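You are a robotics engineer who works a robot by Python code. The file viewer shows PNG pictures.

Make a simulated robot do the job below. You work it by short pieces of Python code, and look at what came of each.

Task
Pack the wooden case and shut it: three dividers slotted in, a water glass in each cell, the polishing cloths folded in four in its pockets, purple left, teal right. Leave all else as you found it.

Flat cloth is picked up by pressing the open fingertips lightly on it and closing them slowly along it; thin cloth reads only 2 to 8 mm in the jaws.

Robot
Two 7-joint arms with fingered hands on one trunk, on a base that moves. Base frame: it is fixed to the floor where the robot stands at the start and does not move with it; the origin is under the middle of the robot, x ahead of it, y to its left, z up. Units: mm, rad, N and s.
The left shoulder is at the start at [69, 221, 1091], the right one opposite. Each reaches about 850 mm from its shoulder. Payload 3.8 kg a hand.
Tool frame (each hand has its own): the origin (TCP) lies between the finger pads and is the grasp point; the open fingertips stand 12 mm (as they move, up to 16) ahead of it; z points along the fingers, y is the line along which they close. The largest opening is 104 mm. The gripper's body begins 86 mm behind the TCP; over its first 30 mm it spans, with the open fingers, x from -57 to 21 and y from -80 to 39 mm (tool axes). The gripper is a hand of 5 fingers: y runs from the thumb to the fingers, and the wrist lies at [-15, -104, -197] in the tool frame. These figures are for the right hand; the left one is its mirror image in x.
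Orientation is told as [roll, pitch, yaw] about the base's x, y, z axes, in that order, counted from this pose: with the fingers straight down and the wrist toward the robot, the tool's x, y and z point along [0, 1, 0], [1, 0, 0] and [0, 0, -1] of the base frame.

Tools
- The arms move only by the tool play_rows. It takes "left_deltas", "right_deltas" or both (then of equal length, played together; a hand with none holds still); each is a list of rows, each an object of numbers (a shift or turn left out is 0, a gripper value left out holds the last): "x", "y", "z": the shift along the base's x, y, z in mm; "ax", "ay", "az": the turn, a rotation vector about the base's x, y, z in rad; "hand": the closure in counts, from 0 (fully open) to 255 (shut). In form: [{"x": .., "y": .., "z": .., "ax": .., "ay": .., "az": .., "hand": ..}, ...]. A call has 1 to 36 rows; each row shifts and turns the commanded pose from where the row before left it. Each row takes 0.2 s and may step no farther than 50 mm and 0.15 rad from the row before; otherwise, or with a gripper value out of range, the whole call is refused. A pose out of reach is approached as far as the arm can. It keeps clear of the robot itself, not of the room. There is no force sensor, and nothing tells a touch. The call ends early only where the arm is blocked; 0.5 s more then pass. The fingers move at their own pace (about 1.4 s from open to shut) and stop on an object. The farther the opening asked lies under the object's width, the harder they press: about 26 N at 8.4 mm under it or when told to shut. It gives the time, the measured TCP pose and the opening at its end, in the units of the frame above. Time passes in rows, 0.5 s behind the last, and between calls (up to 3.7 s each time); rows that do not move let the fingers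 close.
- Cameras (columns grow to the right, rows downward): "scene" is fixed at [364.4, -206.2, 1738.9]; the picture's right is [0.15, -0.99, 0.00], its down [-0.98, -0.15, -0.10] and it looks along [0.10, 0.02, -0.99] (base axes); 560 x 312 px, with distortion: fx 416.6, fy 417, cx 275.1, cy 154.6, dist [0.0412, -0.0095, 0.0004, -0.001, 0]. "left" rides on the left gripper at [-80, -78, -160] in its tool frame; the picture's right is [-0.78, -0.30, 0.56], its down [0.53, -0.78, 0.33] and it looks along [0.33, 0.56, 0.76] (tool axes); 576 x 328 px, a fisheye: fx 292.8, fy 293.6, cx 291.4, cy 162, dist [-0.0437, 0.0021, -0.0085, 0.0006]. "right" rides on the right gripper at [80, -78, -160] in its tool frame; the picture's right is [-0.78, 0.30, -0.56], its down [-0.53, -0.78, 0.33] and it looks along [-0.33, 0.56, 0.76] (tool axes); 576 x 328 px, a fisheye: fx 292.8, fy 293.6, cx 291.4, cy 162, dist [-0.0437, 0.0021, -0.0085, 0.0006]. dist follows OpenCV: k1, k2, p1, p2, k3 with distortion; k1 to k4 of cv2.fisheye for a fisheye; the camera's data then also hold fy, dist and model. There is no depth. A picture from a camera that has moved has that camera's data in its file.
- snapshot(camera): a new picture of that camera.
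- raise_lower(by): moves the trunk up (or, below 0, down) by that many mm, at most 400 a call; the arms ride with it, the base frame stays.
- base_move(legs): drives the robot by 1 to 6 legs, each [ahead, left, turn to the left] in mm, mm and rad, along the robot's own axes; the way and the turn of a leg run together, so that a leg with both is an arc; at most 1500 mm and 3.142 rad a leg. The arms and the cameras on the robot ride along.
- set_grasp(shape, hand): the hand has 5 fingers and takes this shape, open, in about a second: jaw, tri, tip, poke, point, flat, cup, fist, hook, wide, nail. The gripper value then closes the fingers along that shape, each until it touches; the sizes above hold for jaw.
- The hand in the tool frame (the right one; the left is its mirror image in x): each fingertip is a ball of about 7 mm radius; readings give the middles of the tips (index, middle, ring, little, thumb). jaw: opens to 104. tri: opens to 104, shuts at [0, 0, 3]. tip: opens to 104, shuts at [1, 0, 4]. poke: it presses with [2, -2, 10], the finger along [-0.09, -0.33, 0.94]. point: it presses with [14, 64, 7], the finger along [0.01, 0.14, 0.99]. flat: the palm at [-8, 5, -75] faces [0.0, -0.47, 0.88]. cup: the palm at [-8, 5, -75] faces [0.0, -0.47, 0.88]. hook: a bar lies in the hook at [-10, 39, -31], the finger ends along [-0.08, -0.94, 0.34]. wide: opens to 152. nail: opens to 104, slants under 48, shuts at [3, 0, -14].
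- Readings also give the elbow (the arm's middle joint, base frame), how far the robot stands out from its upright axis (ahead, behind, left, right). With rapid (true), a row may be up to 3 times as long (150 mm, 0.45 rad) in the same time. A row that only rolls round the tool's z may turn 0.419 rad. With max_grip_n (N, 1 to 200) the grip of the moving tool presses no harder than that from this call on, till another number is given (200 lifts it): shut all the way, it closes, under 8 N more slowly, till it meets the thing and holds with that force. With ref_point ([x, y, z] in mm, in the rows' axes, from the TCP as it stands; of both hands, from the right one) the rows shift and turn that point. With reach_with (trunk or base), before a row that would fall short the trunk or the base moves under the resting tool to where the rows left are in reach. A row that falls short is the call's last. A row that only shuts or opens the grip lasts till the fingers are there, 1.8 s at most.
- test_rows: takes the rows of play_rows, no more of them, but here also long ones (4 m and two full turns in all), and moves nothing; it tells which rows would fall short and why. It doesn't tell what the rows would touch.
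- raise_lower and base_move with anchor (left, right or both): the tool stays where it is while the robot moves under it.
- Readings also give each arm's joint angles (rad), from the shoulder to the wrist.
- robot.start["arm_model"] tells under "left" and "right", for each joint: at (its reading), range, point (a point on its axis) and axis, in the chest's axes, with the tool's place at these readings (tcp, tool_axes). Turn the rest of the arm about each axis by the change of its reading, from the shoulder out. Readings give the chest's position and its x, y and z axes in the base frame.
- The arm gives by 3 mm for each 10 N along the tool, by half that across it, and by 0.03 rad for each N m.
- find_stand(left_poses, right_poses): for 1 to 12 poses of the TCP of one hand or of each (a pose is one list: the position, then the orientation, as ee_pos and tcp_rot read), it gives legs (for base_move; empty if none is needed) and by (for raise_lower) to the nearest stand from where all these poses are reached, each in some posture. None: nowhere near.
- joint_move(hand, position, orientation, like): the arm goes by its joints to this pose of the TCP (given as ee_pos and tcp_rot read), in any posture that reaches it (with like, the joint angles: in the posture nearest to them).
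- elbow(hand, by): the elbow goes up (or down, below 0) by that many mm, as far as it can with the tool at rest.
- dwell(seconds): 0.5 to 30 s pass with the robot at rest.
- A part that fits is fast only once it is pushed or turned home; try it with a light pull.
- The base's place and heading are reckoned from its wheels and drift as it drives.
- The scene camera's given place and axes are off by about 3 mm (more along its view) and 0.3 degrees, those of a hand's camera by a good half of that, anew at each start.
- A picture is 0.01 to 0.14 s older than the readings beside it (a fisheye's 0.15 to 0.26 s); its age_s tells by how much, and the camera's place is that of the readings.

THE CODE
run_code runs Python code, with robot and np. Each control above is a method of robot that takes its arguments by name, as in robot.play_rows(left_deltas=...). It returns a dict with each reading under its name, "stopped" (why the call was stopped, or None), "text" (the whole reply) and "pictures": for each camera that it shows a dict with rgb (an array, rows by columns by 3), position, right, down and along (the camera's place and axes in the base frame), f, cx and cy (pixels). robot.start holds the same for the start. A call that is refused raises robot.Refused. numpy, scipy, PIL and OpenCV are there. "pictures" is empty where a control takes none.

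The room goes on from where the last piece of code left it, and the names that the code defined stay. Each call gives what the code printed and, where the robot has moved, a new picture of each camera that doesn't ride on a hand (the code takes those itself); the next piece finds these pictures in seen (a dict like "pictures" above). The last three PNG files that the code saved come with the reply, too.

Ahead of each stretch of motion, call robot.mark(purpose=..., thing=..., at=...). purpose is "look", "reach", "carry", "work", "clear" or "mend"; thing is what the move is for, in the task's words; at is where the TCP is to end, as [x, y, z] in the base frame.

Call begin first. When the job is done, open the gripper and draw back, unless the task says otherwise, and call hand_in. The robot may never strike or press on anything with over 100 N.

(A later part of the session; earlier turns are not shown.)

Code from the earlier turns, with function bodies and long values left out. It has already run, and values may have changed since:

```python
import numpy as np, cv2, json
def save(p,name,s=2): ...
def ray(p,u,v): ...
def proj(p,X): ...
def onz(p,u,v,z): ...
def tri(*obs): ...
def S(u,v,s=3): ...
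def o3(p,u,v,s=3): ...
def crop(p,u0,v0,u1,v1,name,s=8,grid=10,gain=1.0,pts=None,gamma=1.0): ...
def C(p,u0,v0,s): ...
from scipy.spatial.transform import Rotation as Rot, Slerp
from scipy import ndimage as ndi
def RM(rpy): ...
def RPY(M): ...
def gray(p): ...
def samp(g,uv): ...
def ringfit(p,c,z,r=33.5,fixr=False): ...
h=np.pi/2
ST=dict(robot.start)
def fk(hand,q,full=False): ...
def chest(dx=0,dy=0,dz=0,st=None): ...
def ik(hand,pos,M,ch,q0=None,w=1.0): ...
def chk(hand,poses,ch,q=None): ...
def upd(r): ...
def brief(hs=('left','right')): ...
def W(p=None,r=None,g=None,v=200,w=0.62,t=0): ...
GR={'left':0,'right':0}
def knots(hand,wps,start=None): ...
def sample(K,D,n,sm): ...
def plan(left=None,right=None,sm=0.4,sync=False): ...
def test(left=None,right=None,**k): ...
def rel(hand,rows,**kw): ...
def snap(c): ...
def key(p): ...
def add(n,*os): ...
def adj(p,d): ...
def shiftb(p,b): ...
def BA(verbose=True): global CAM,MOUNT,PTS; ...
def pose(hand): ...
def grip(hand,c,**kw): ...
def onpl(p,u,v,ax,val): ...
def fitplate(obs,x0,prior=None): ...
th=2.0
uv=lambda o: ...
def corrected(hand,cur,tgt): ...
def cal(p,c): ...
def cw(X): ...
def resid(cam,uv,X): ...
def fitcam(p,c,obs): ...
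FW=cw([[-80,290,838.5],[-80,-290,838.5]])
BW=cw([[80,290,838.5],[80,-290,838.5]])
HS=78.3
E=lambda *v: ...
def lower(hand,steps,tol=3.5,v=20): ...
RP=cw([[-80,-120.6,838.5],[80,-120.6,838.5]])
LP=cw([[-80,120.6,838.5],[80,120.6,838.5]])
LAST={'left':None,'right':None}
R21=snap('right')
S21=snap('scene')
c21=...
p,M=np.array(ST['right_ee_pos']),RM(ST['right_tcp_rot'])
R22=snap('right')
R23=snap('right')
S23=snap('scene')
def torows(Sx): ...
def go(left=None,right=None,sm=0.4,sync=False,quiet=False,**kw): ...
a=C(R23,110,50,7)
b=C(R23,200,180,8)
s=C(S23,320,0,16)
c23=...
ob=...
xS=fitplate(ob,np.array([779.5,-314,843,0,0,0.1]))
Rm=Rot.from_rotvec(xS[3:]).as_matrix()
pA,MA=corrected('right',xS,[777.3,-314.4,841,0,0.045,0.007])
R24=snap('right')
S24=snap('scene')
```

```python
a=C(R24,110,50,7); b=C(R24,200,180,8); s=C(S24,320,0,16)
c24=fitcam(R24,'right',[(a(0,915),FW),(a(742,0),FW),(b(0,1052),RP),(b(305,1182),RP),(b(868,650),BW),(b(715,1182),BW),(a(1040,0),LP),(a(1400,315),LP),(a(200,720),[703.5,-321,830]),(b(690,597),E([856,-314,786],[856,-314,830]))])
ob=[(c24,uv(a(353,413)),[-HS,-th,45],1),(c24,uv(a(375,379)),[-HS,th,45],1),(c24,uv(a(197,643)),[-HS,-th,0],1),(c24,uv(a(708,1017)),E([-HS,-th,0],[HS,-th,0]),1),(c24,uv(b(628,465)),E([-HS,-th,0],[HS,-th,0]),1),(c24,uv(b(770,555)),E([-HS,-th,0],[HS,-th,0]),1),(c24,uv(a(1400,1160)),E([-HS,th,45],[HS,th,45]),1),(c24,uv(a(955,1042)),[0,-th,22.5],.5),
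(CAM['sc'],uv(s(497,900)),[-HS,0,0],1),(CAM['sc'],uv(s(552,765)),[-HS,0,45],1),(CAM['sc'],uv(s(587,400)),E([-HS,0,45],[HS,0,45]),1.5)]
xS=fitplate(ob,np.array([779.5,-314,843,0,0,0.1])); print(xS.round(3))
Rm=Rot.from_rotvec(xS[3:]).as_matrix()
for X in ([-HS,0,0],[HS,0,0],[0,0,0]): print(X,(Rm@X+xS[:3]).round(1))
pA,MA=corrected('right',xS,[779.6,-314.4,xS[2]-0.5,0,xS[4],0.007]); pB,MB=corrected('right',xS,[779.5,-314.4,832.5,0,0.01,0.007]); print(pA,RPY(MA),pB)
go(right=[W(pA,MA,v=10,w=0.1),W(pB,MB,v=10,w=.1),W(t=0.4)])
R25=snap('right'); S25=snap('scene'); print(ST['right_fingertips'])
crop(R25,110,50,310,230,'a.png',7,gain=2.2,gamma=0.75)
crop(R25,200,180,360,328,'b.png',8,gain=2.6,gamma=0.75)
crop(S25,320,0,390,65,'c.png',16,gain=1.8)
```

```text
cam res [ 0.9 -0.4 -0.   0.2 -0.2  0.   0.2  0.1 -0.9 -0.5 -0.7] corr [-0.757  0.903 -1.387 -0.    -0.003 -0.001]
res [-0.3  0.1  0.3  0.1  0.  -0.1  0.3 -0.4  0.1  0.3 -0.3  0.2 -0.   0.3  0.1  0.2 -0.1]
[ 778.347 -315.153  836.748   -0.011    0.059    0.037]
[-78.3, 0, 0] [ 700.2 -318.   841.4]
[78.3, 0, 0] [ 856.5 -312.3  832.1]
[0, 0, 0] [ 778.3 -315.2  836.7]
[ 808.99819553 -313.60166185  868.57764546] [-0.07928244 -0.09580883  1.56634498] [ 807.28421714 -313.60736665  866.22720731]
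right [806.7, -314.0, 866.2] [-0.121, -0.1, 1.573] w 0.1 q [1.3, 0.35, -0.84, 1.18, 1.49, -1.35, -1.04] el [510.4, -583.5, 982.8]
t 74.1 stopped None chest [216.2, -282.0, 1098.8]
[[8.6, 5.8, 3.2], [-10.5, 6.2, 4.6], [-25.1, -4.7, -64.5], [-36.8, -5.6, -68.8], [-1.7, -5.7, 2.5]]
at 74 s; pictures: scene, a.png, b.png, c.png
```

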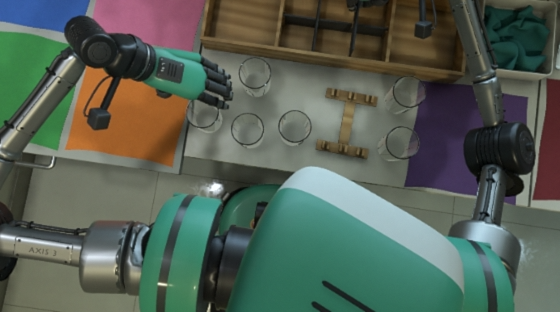

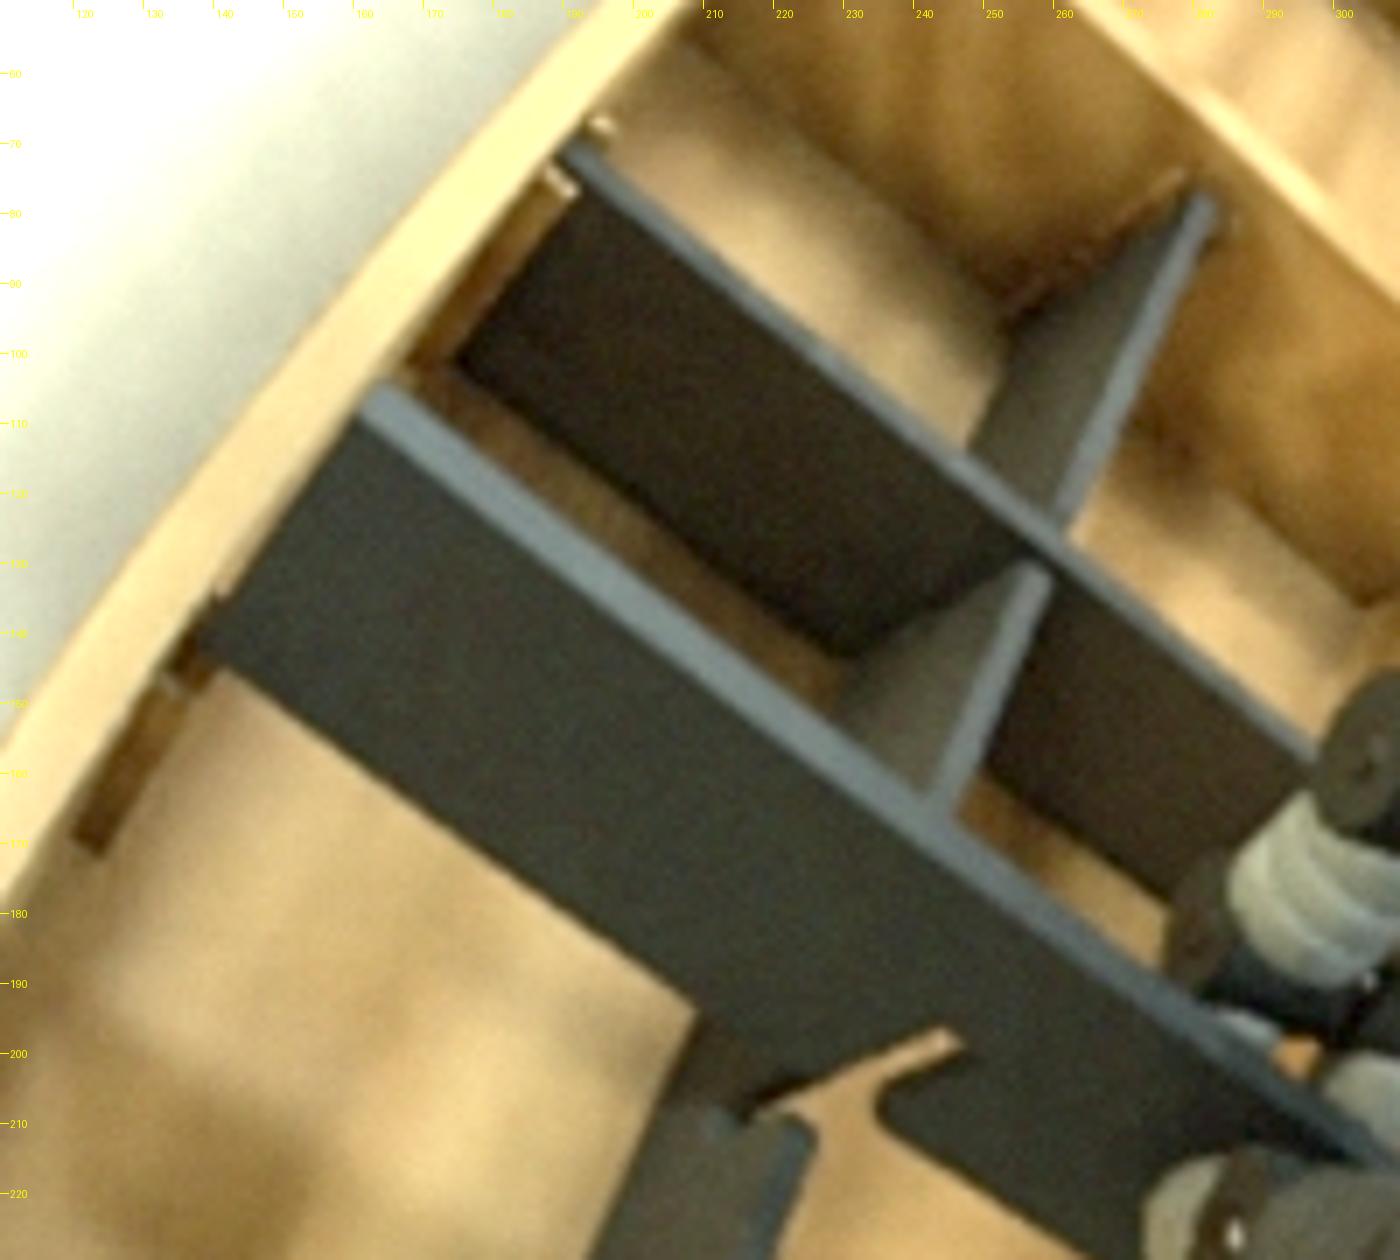

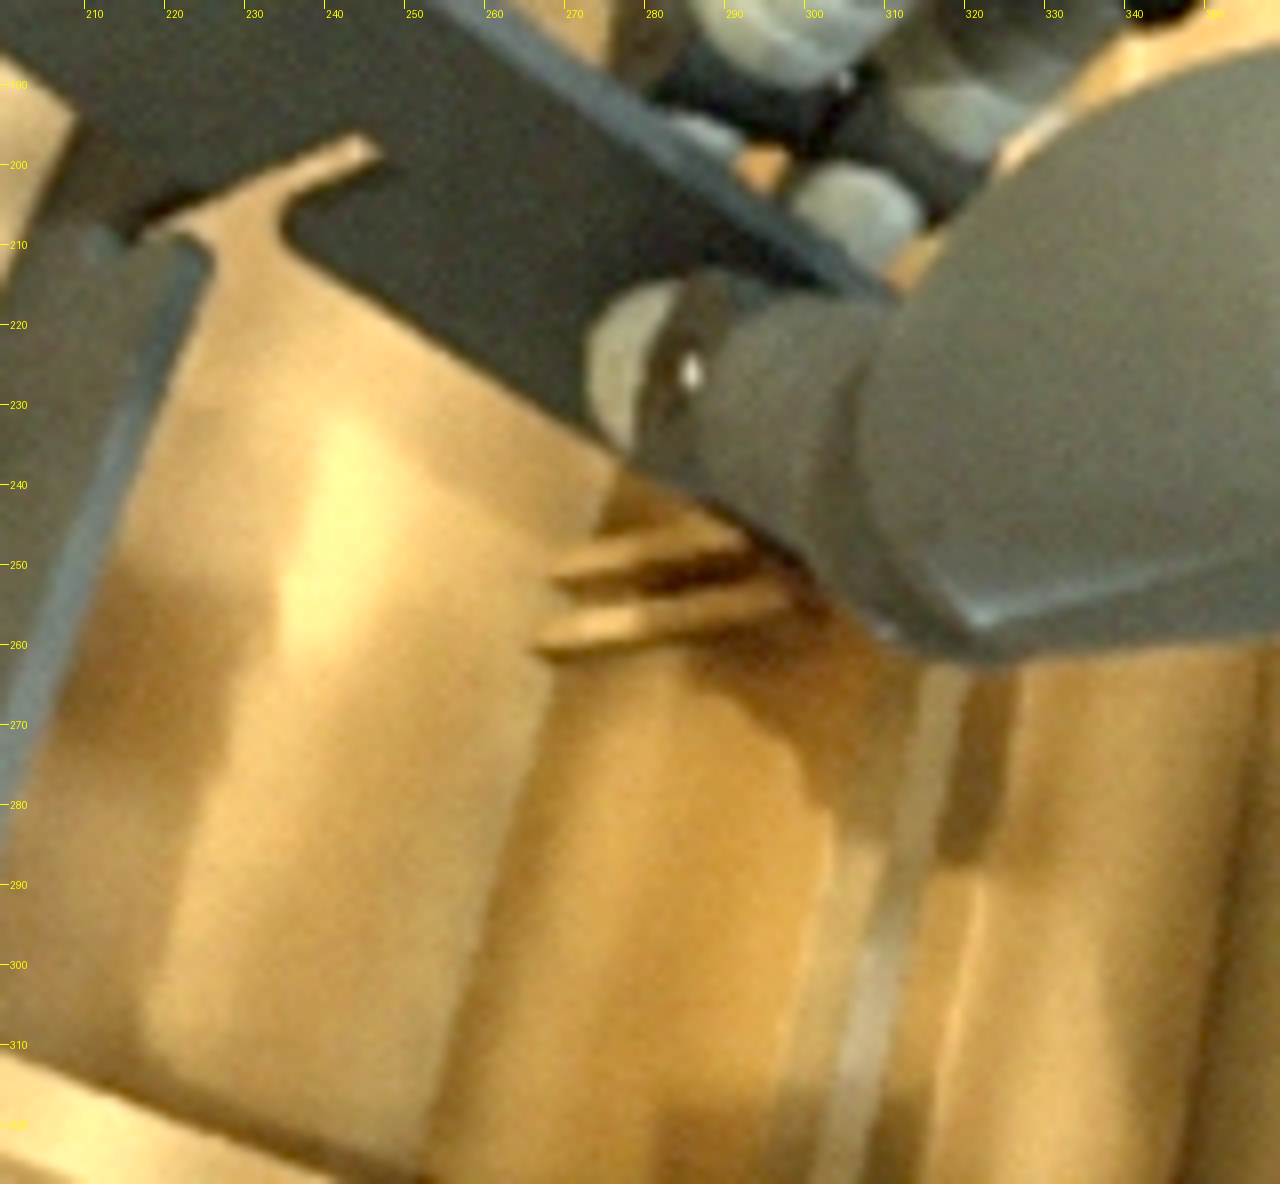

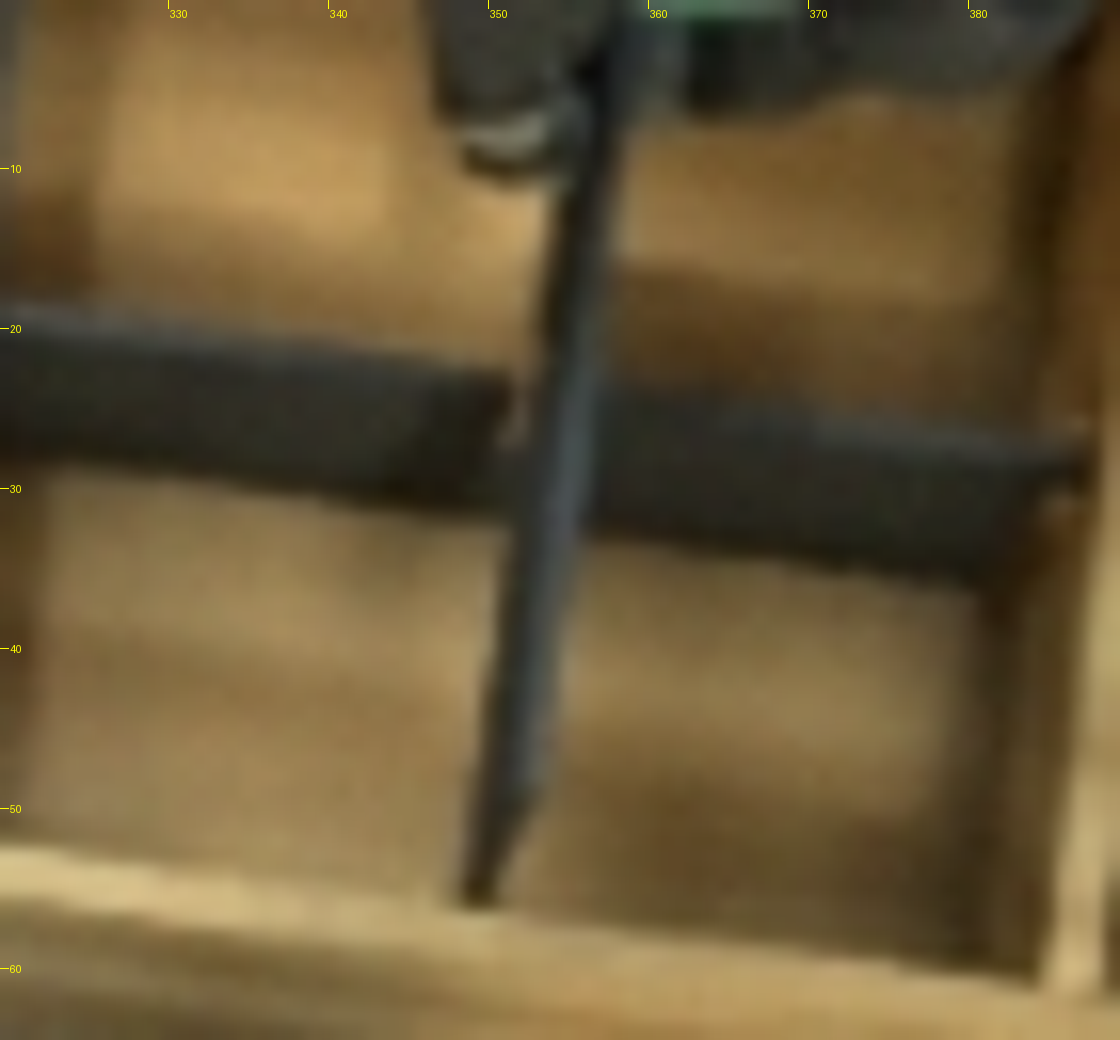

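```python
robot.mark(purpose='carry',thing='last short divider',at=[807,-313.6,819])
def edgepos(p):
    g=gray(p); out=[]
    for u in (185,205):
        col=g[100:200,u]; d=np.diff(ndi.gaussian_filter1d(col,1)); out.append(100+int(np.argmax(d[50:]))+50)
    return out
print(edgepos(R25))
lower('right',[13],v=15)
R26=snap('right'); print(edgepos(R26))
crop(R26,110,50,310,230,'a.png',7,gain=2.2,gamma=0.75)
crop(R26,200,180,360,328,'b.png',8,gain=2.6,gamma=0.75)
```

```text
[176, 190]
[806.8, -312.2, 853.8] [-0.123, -0.099, 1.573] lag 0.6 None
[177, 191]
at 76 s; pictures: scene, a.png, b.png
```

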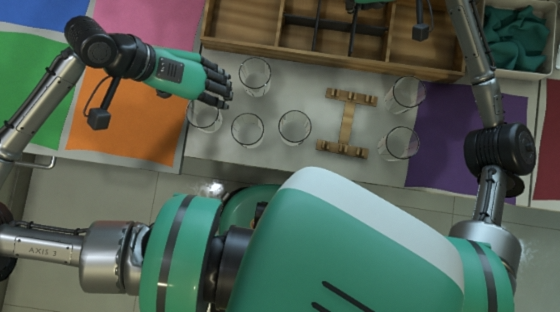

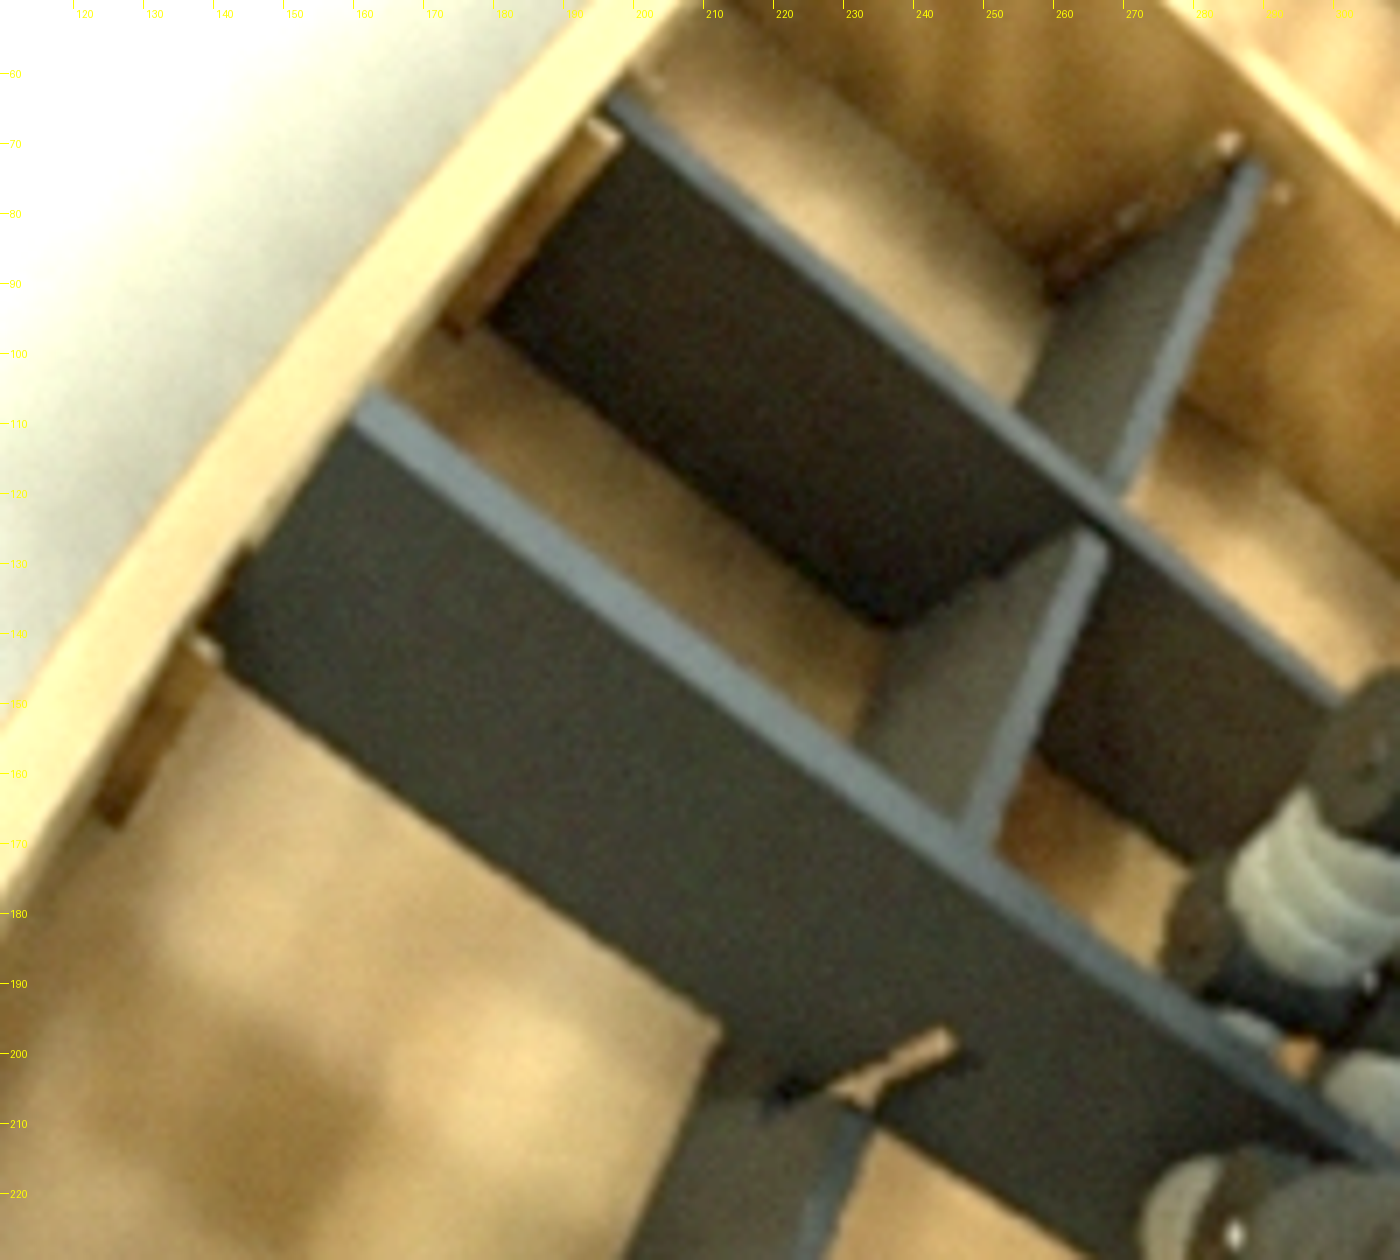

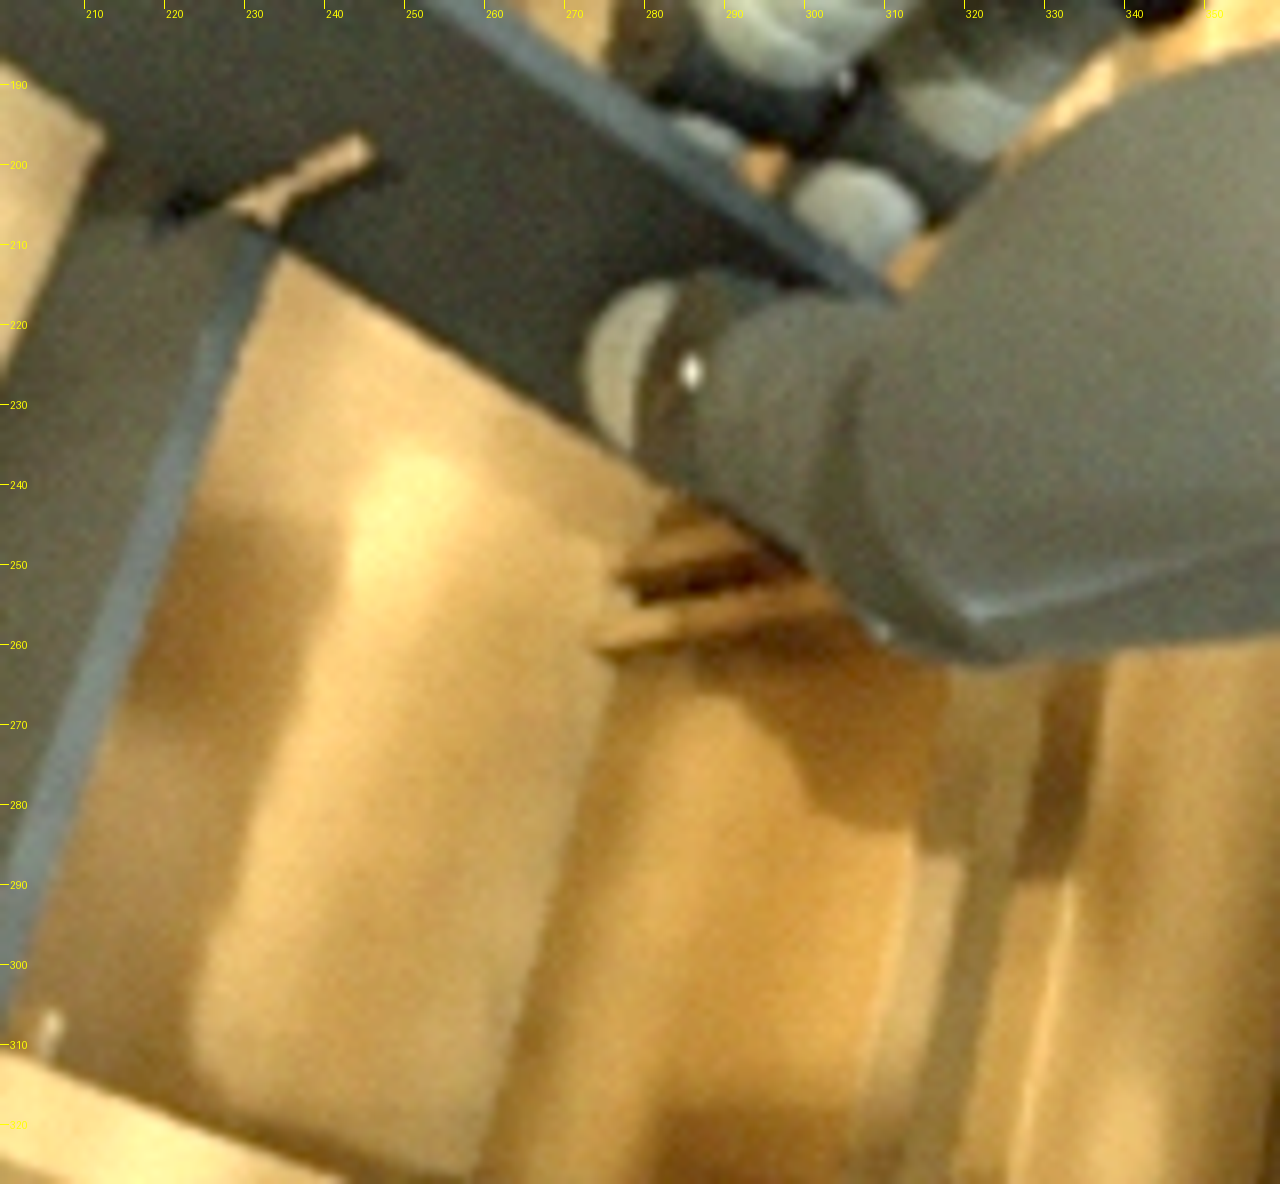

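```python
ok=lower('right',[17],tol=2.5,v=25)
R27=snap('right'); e=edgepos(R27); print(e)
if ok and abs(e[0]-177)<=3:
    ok=lower('right',[16],tol=3,v=25)
    if ok:
        robot.mark(purpose='work',thing='last short divider',at=[807,-313.6,819]); lower('right',[4],v=10)
R28=snap('right'); print(edgepos(R28)); save(R28,'a.png',3)
crop(R28,110,50,310,230,'b.png',7,gain=2.2,gamma=0.75)
```

```text
[808.1, -313.5, 837.3] [-0.123, -0.1, 1.574] lag 1.1 None
[177, 191]
[806.1, -315.0, 820.6] [-0.123, -0.102, 1.574] lag 0.4 None
[806.5, -313.1, 819.2] [-0.125, -0.102, 1.574] lag 3.0 None
[177, 191]
at 79 s; pictures: scene, a.png, b.png
```

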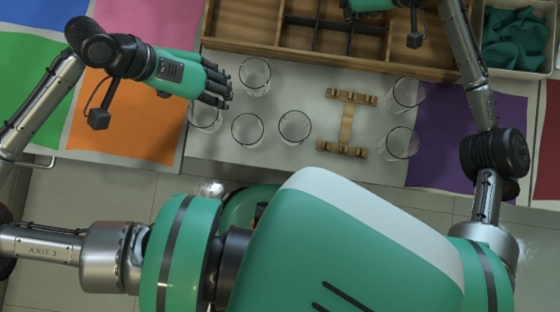

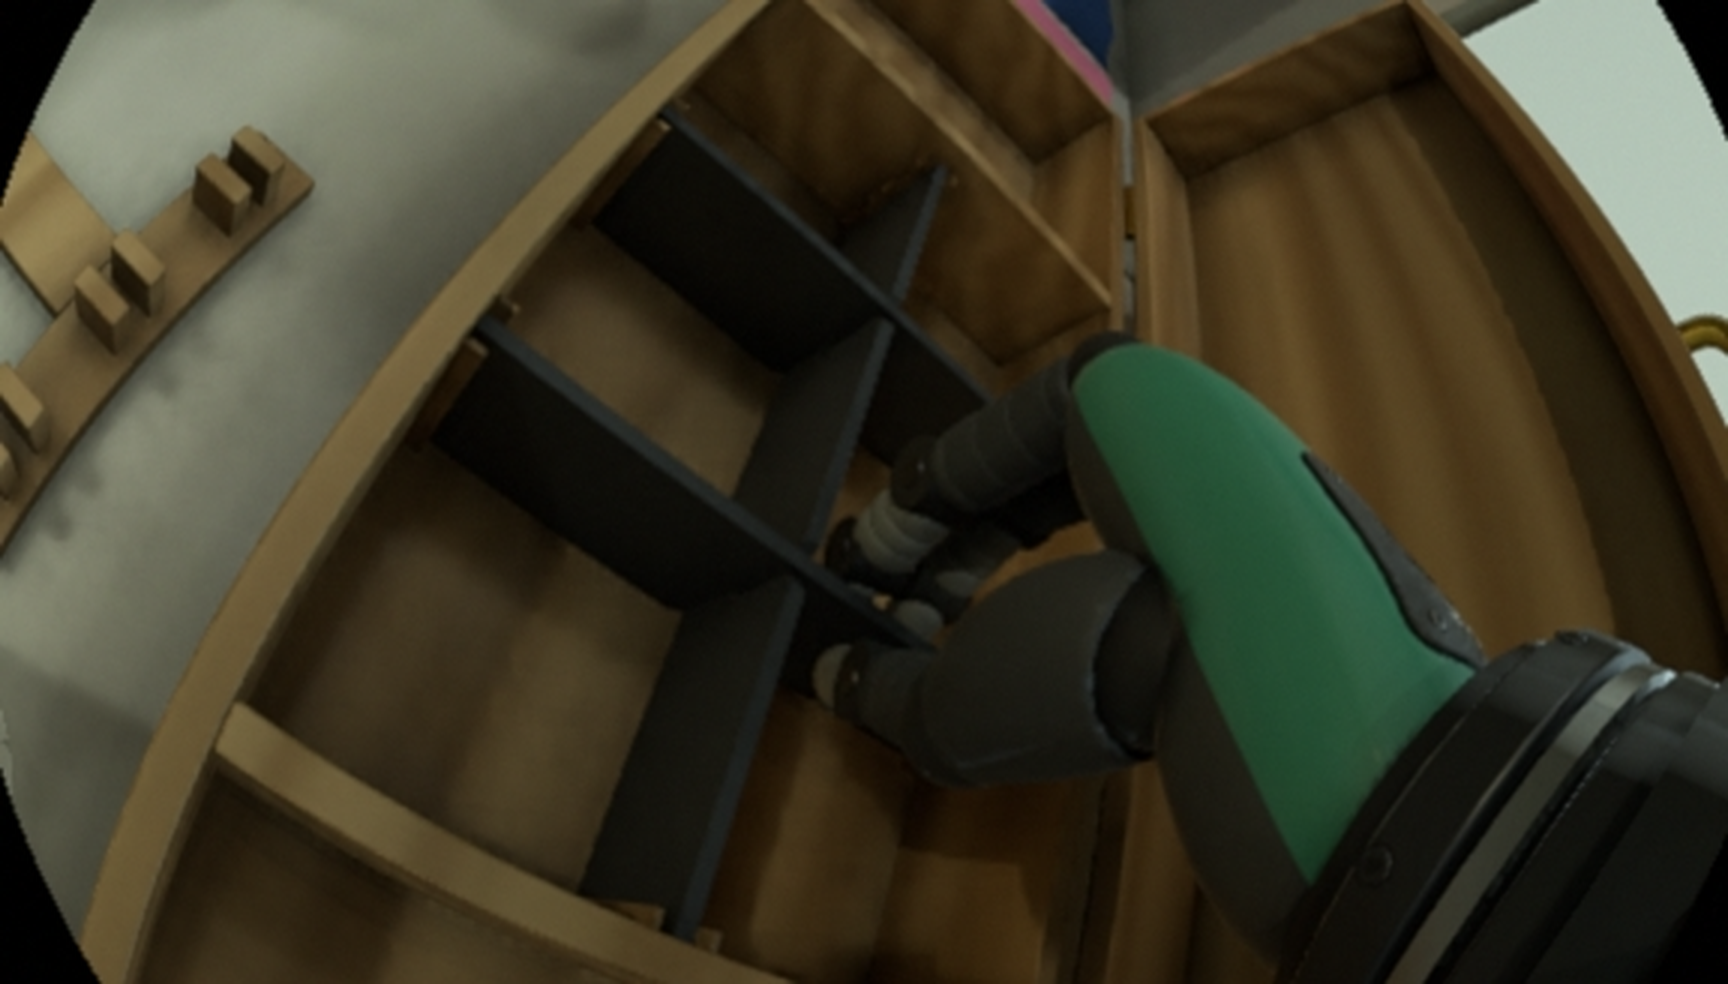

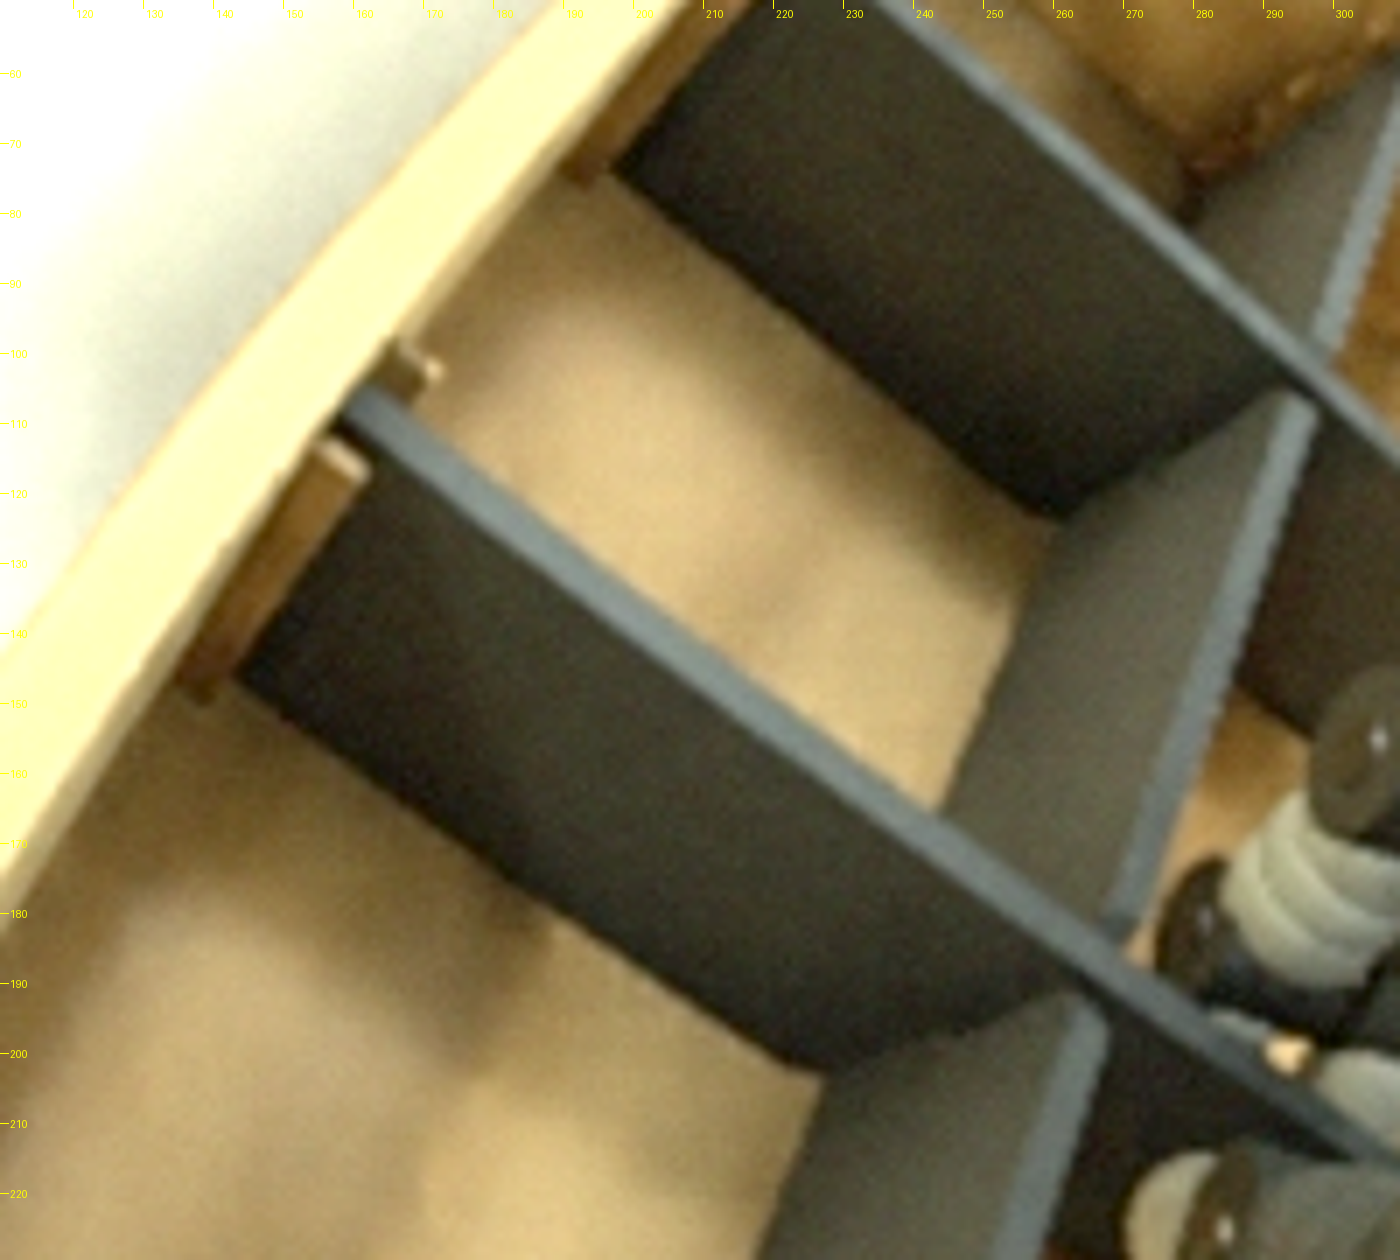

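```python
Lg=cal(snap('left'),'left'); Sg=dict(CAM['sc']); Sg['rgb']=snap('scene')['rgb']
GP=[PTS['G%d'%i].copy() for i in range(6)]
for i,g in enumerate(GP): print(i,g.round(1),ringfit(Sg,g,865.2),ringfit(Lg,g,865.2) if i<4 else '')
cell={(r_,c_):cw([x,y,0])[:2] for r_,x in(('F',-38.5),('B',40)) for c_,y in(('L',80.6),('M',0),('R',-80.6))}; print(cell)
def P3(xy,z): return np.array([xy[0],xy[1],z],float)
test(right=[W([800,-320,900]),W(P3(GP[4],900),[0,0,1.0]),W(P3(GP[4],855.5)),W(P3(GP[4],930)),W(P3(cell['F','R'],930),[0,0,0]),W(P3(cell['B','R'],925)),W(P3(cell['B','R'],866)),W(P3(cell['B','R'],900)),W(P3(GP[5],910),[0,0,h]),W(P3(GP[5],855)),W(P3(GP[5],930)),W(P3(cell['F','R'],930),[0,0,h/2]),W(P3(cell['F','R'],866))])
test(left=[W(P3(GP[0],855.5)),W(P3(GP[0],958)),W(P3(cell['F','M'],940),[0,0,0]),W(P3(cell['B','M'],925)),W(P3(cell['B','M'],866)),W(P3(cell['B','M'],900)),W(P3(GP[1],910),[0,0,-1]),W(P3(GP[1],855)),W(P3(GP[1],930)),W(P3(cell['F','L'],930),[0,0,0]),W(P3(cell['B','L'],925)),W(P3(cell['B','L'],866))])
```

```text
0 [523.9 -18.7 864.9] (array([522.8, -18.3,  33.3]), np.float64(-19.9)) (array([524.6, -18.9,  33.8]), np.float64(-37.4))
1 [ 624.9 -115.4  865.8] (array([ 624.9, -115.9,   33.8]), np.float64(-29.0)) (array([ 626.4, -116.2,   33.8]), np.float64(-15.1))
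2 [ 502.4 -118.9  865.1] (array([ 502.3, -119.2,   33.7]), np.float64(-36.2)) (array([ 503.5, -119.7,   34. ]), np.float64(-33.5))
3 [ 523.5 -217.7  865.2] (array([ 523. , -218.2,   33.6]), np.float64(-38.5)) (array([ 524.9, -218.9,   33.9]), np.float64(-19.7))
4 [ 633.5 -447.1  865.4] (array([ 633.2, -447.5,   33.8]), np.float64(-20.5)) 
5 [ 522.  -446.   865.6] (array([ 521.9, -446.5,   33.6]), np.float64(-23.0)) 
{('F', 'L'): array([ 740.27616903, -193.5497596 ]), ('F', 'M'): array([ 741.00155924, -274.14649532]), ('F', 'R'): array([ 741.72694945, -354.74323104]), ('B', 'L'): array([ 818.7729898 , -192.84326914]), ('B', 'M'): array([ 819.49838001, -273.44000486]), ('B', 'R'): array([ 820.22377022, -354.03674058])}
every row is in reach
right fingertips at the last pose, as now bent (base frame): [[739.0, -344.0, 861.0], [753.0, -358.0, 860.0], [756.0, -376.0, 930.0], [763.0, -385.0, 935.0], [738.0, -360.0, 862.0]]
every row is in reach
left fingertips at the last pose, as now bent (base frame): [[877.0, -199.0, 864.0], [878.0, -182.0, 863.0], [879.0, -165.0, 867.0], [876.0, -150.0, 886.0], [760.0, -193.0, 865.0]]
at 79 s; pictures: scene
```

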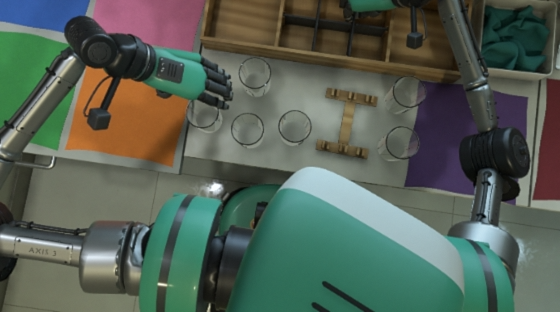

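```python
robot.mark(purpose='clear',thing='last short divider',at=[806,-314,870])
rel('right',[{'z':2,'hand':205},{'z':2},{'z':2}]); LAST['right']=None
robot.mark(purpose='reach',thing='water glasses',at=[633.5,-447.3,855.5])
r=upd(robot.set_grasp(shape='tri',hand='left')); GR['left']=0; print(ST['left_fingertips'])
go(right=[W([805,-314,860],v=90),W([780,-335,900],v=150,g=150),W(P3(GP[4],902),[0,0,1.0],g=20),W(P3(GP[4],855.5),v=80),W(t=0.2)],
   left=[W(t=1.0),W(P3([524.3,-18.8],902),[0,0,-h],g=20,v=110),W(P3([524.3,-18.8],855.5),v=80),W(t=0.2)])
Ra=snap('right'); La=snap('left'); save(Ra,'a.png',2); save(La,'b.png',2)
print(ringfit(cal(Ra,'right'),GP[4],865.2),ringfit(cal(La,'left'),GP[0],865.2))
print(ST['left_fingertips'],ST['right_fingertips'])
```

```text
right [805.0, -313.1, 820.7] [-0.121, -0.1, 1.572] w 17.6 q [1.25, 0.36, -0.87, 1.15, 1.49, -1.28, -1.1] el [508.0, -587.0, 969.9]
t 80.3 stopped None chest [217.4, -283.5, 1099.5]
[[-7.6, 58.2, 3.5], [8.7, 59.1, 3.4], [24.5, -8.1, -52.6], [36.6, -8.5, -57.8], [-0.5, -58.8, 1.8]]
left [524.2, -20.9, 853.9] [0.002, -0.001, -1.568] w 94.6 q [0.95, 1.74, -0.93, 2.26, 2.18, -1.06, -1.24] el [250.4, 231.2, 1122.6]
right [633.7, -448.5, 857.8] [-0.005, 0.0, 0.999] w 97.0 q [0.84, 1.16, -0.66, 2.19, 1.41, -1.13, -0.18] el [352.3, -762.9, 992.7]
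t 84.5 stopped None chest [217.3, -283.6, 1099.9]
(array([ 636. , -445.5,   34.3]), np.float64(-24.4)) (array([525.8, -17.7,  33.9]), np.float64(-26.8))
[[-7.5, 50.4, 5.2], [9.6, 55.1, 4.3], [25.2, -7.3, -54.7], [36.6, -8.0, -61.8], [0.2, -56.0, 2.3]] [[9.1, 54.9, 4.2], [-8.9, 54.4, 3.7], [-24.7, -6.4, -55.8], [-37.3, -8.5, -62.4], [0.5, -55.5, 2.9]]
at 85 s; pictures: scene, a.png, b.png
```

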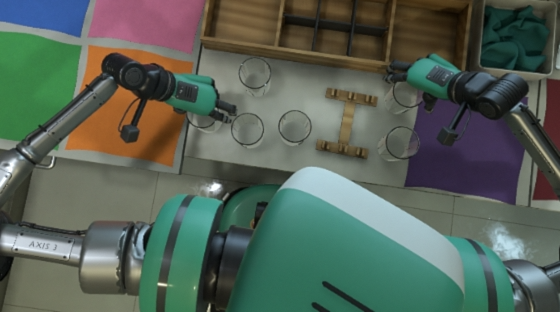

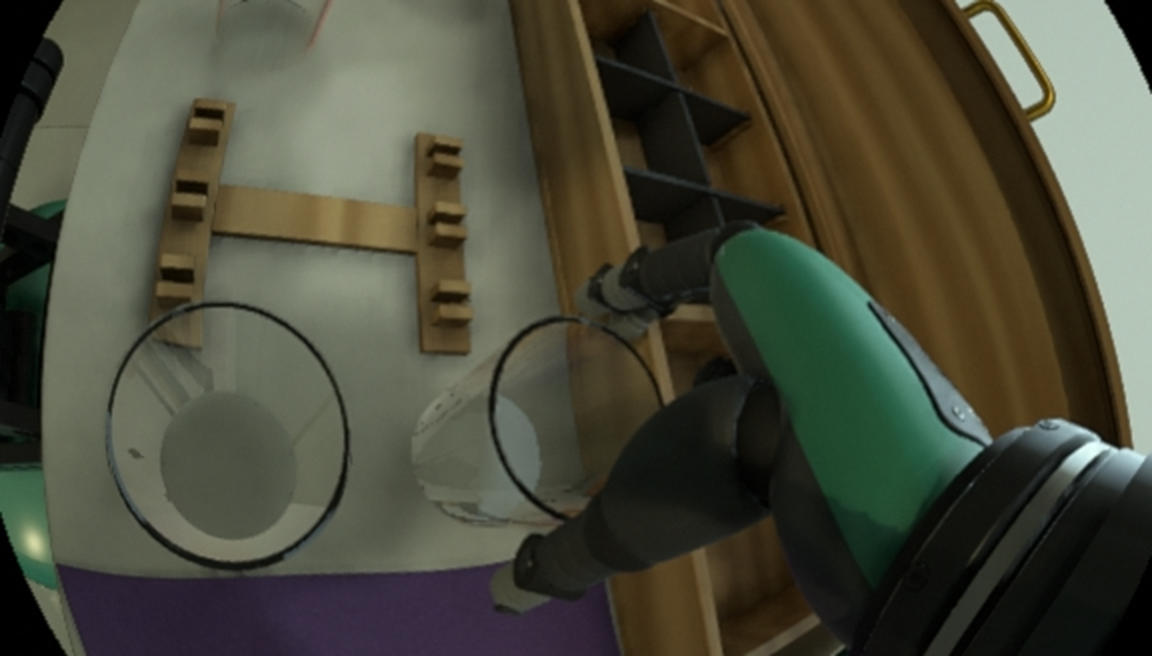

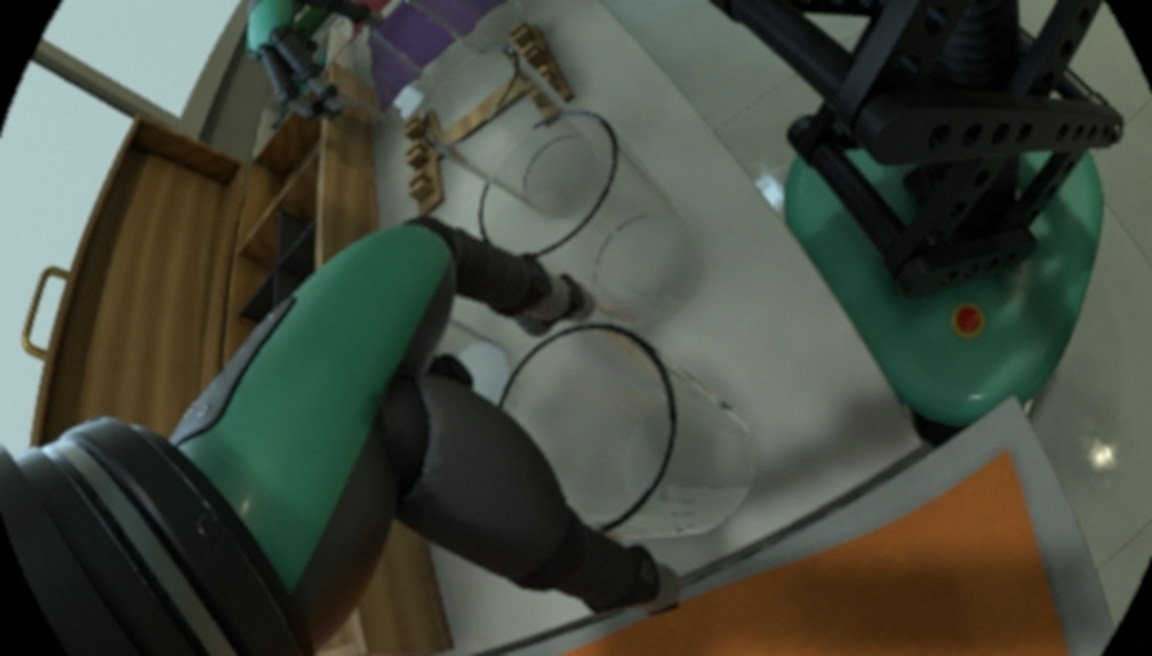

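```python
grip('both',255,max_grip_n=14)
def held(hand,name=None):
    p=cal(snap(hand),hand); t=np.array(ST[hand+'_ee_pos']); M=RM(ST[hand+'_tcp_rot'])
    g=gray(p); a=np.linspace(0,2*np.pi,90,endpoint=False)
    best=[]
    x,f=ringfit(p,t,t[2]+9.5)
    # height from the apparent radius
    o=p['position']; k=33.8/x[2]; c=o+k*(np.array([x[0],x[1],t[2]+9.5])-o)
    print(hand,'rim at fixed z',x,f,'by radius',c.round(1),'tcp',t)
    if name: save(p,name,2)
    return x[:2]
robot.mark(purpose='carry',thing='water glass',at=P3(cell['B','R'],866).round().tolist())
go(right=[W(P3(GP[4],885),v=80),W(P3(GP[4]+[5,5,0],932),v=130),W(P3(cell['F','R'],930),[0,0,0.15]),W(P3(cell['B','R'],925),[0,0,0],v=120),W(P3(cell['B','R'],918),v=50),W(t=0.2)])
held('right','a.png'); print(cell['B','R'])
```

```text
left [523.8, -21.0, 853.8] [0.002, -0.002, -1.568] w 70.7 q [0.95, 1.74, -0.93, 2.26, 2.18, -1.06, -1.24] el [250.4, 229.2, 1123.8]
right [633.2, -448.1, 858.3] [-0.005, 0.0, 0.999] w 68.3 q [0.84, 1.16, -0.66, 2.19, 1.41, -1.13, -0.18] el [349.9, -763.6, 997.0]
t 87.7 stopped None chest [217.4, -283.6, 1099.9]
[[-8.3, 43.3, 7.4], [8.8, 34.9, 4.2], [25.4, -5.2, -64.7], [37.0, -5.1, -71.5], [-0.7, -40.1, 2.6]]
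[[8.9, 32.1, 3.0], [-9.1, 32.2, 3.4], [-25.0, -5.7, -65.3], [-37.3, -4.5, -70.3], [0.3, -45.1, 4.3]]
right [822.5, -354.1, 920.3] [-0.004, 0.004, 0.005] w 66.7 q [1.38, 0.42, -0.96, 1.55, 0.67, -1.56, 0.83] el [516.6, -600.3, 1001.8]
t 91.5 stopped None chest [217.6, -283.6, 1099.6]
right rim at fixed z [ 818.9 -357.2   33.2] -14.4 by radius [ 820.2 -358.7  927. ] tcp [ 822.5 -354.1  920.3]
[ 820.22377022 -354.03674058]
at 92 s; pictures: scene, a.png
```

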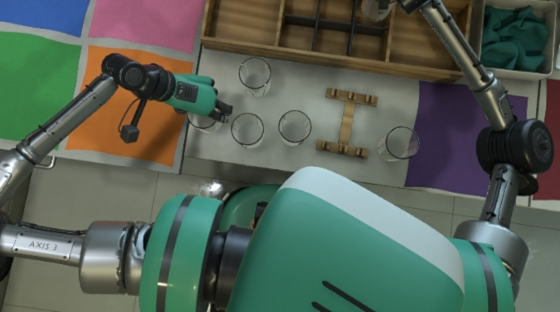

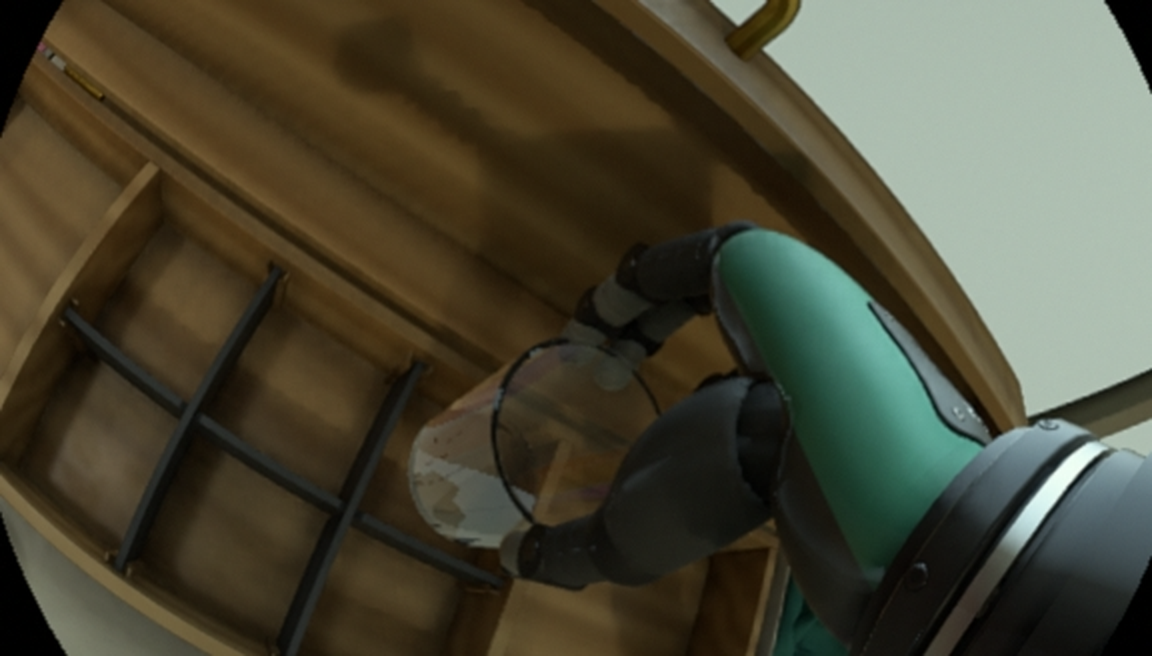

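```python
def overlay(p,curves,name,box=None,s=4,gain=1.6):
    u0,v0,u1,v1=box or (0,0,p['rgb'].shape[1],p['rgb'].shape[0])
    pts=np.concatenate([proj(p,c) for c in curves])
    crop(p,u0,v0,u1,v1,name,s,gain=gain,gamma=0.85,pts=pts)
def circ(c,r,n=40): a=np.linspace(0,2*np.pi,n,endpoint=False); return np.c_[c[0]+r*np.cos(a),c[1]+r*np.sin(a),np.full(n,c[2])]
def line(a,b,n=20): return np.linspace(a,b,n)
GRID=[cw(line([0,120,831],[0,-120,831],25)),cw(line([-79,40.3,831],[79,40.3,831])),cw(line([-79,-40.3,831],[79,-40.3,831])),cw(line([80,120.6,838.5],[80,-120.6,838.5],25)),cw(line([-80,120.6,838.5],[-80,-120.6,838.5],25)),cw(line([-80,-120.6,838.5],[80,-120.6,838.5])),cw(line([-80,120.6,838.5],[80,120.6,838.5]))]
p=cal(snap('right'),'right')
overlay(p,GRID+[circ([820.2,-358.7,927],33.8),circ([820.2,-358.7,837],28)],'a.png',(100,120,380,328),5)
```

```text
at 92 s; pictures: a.png
```

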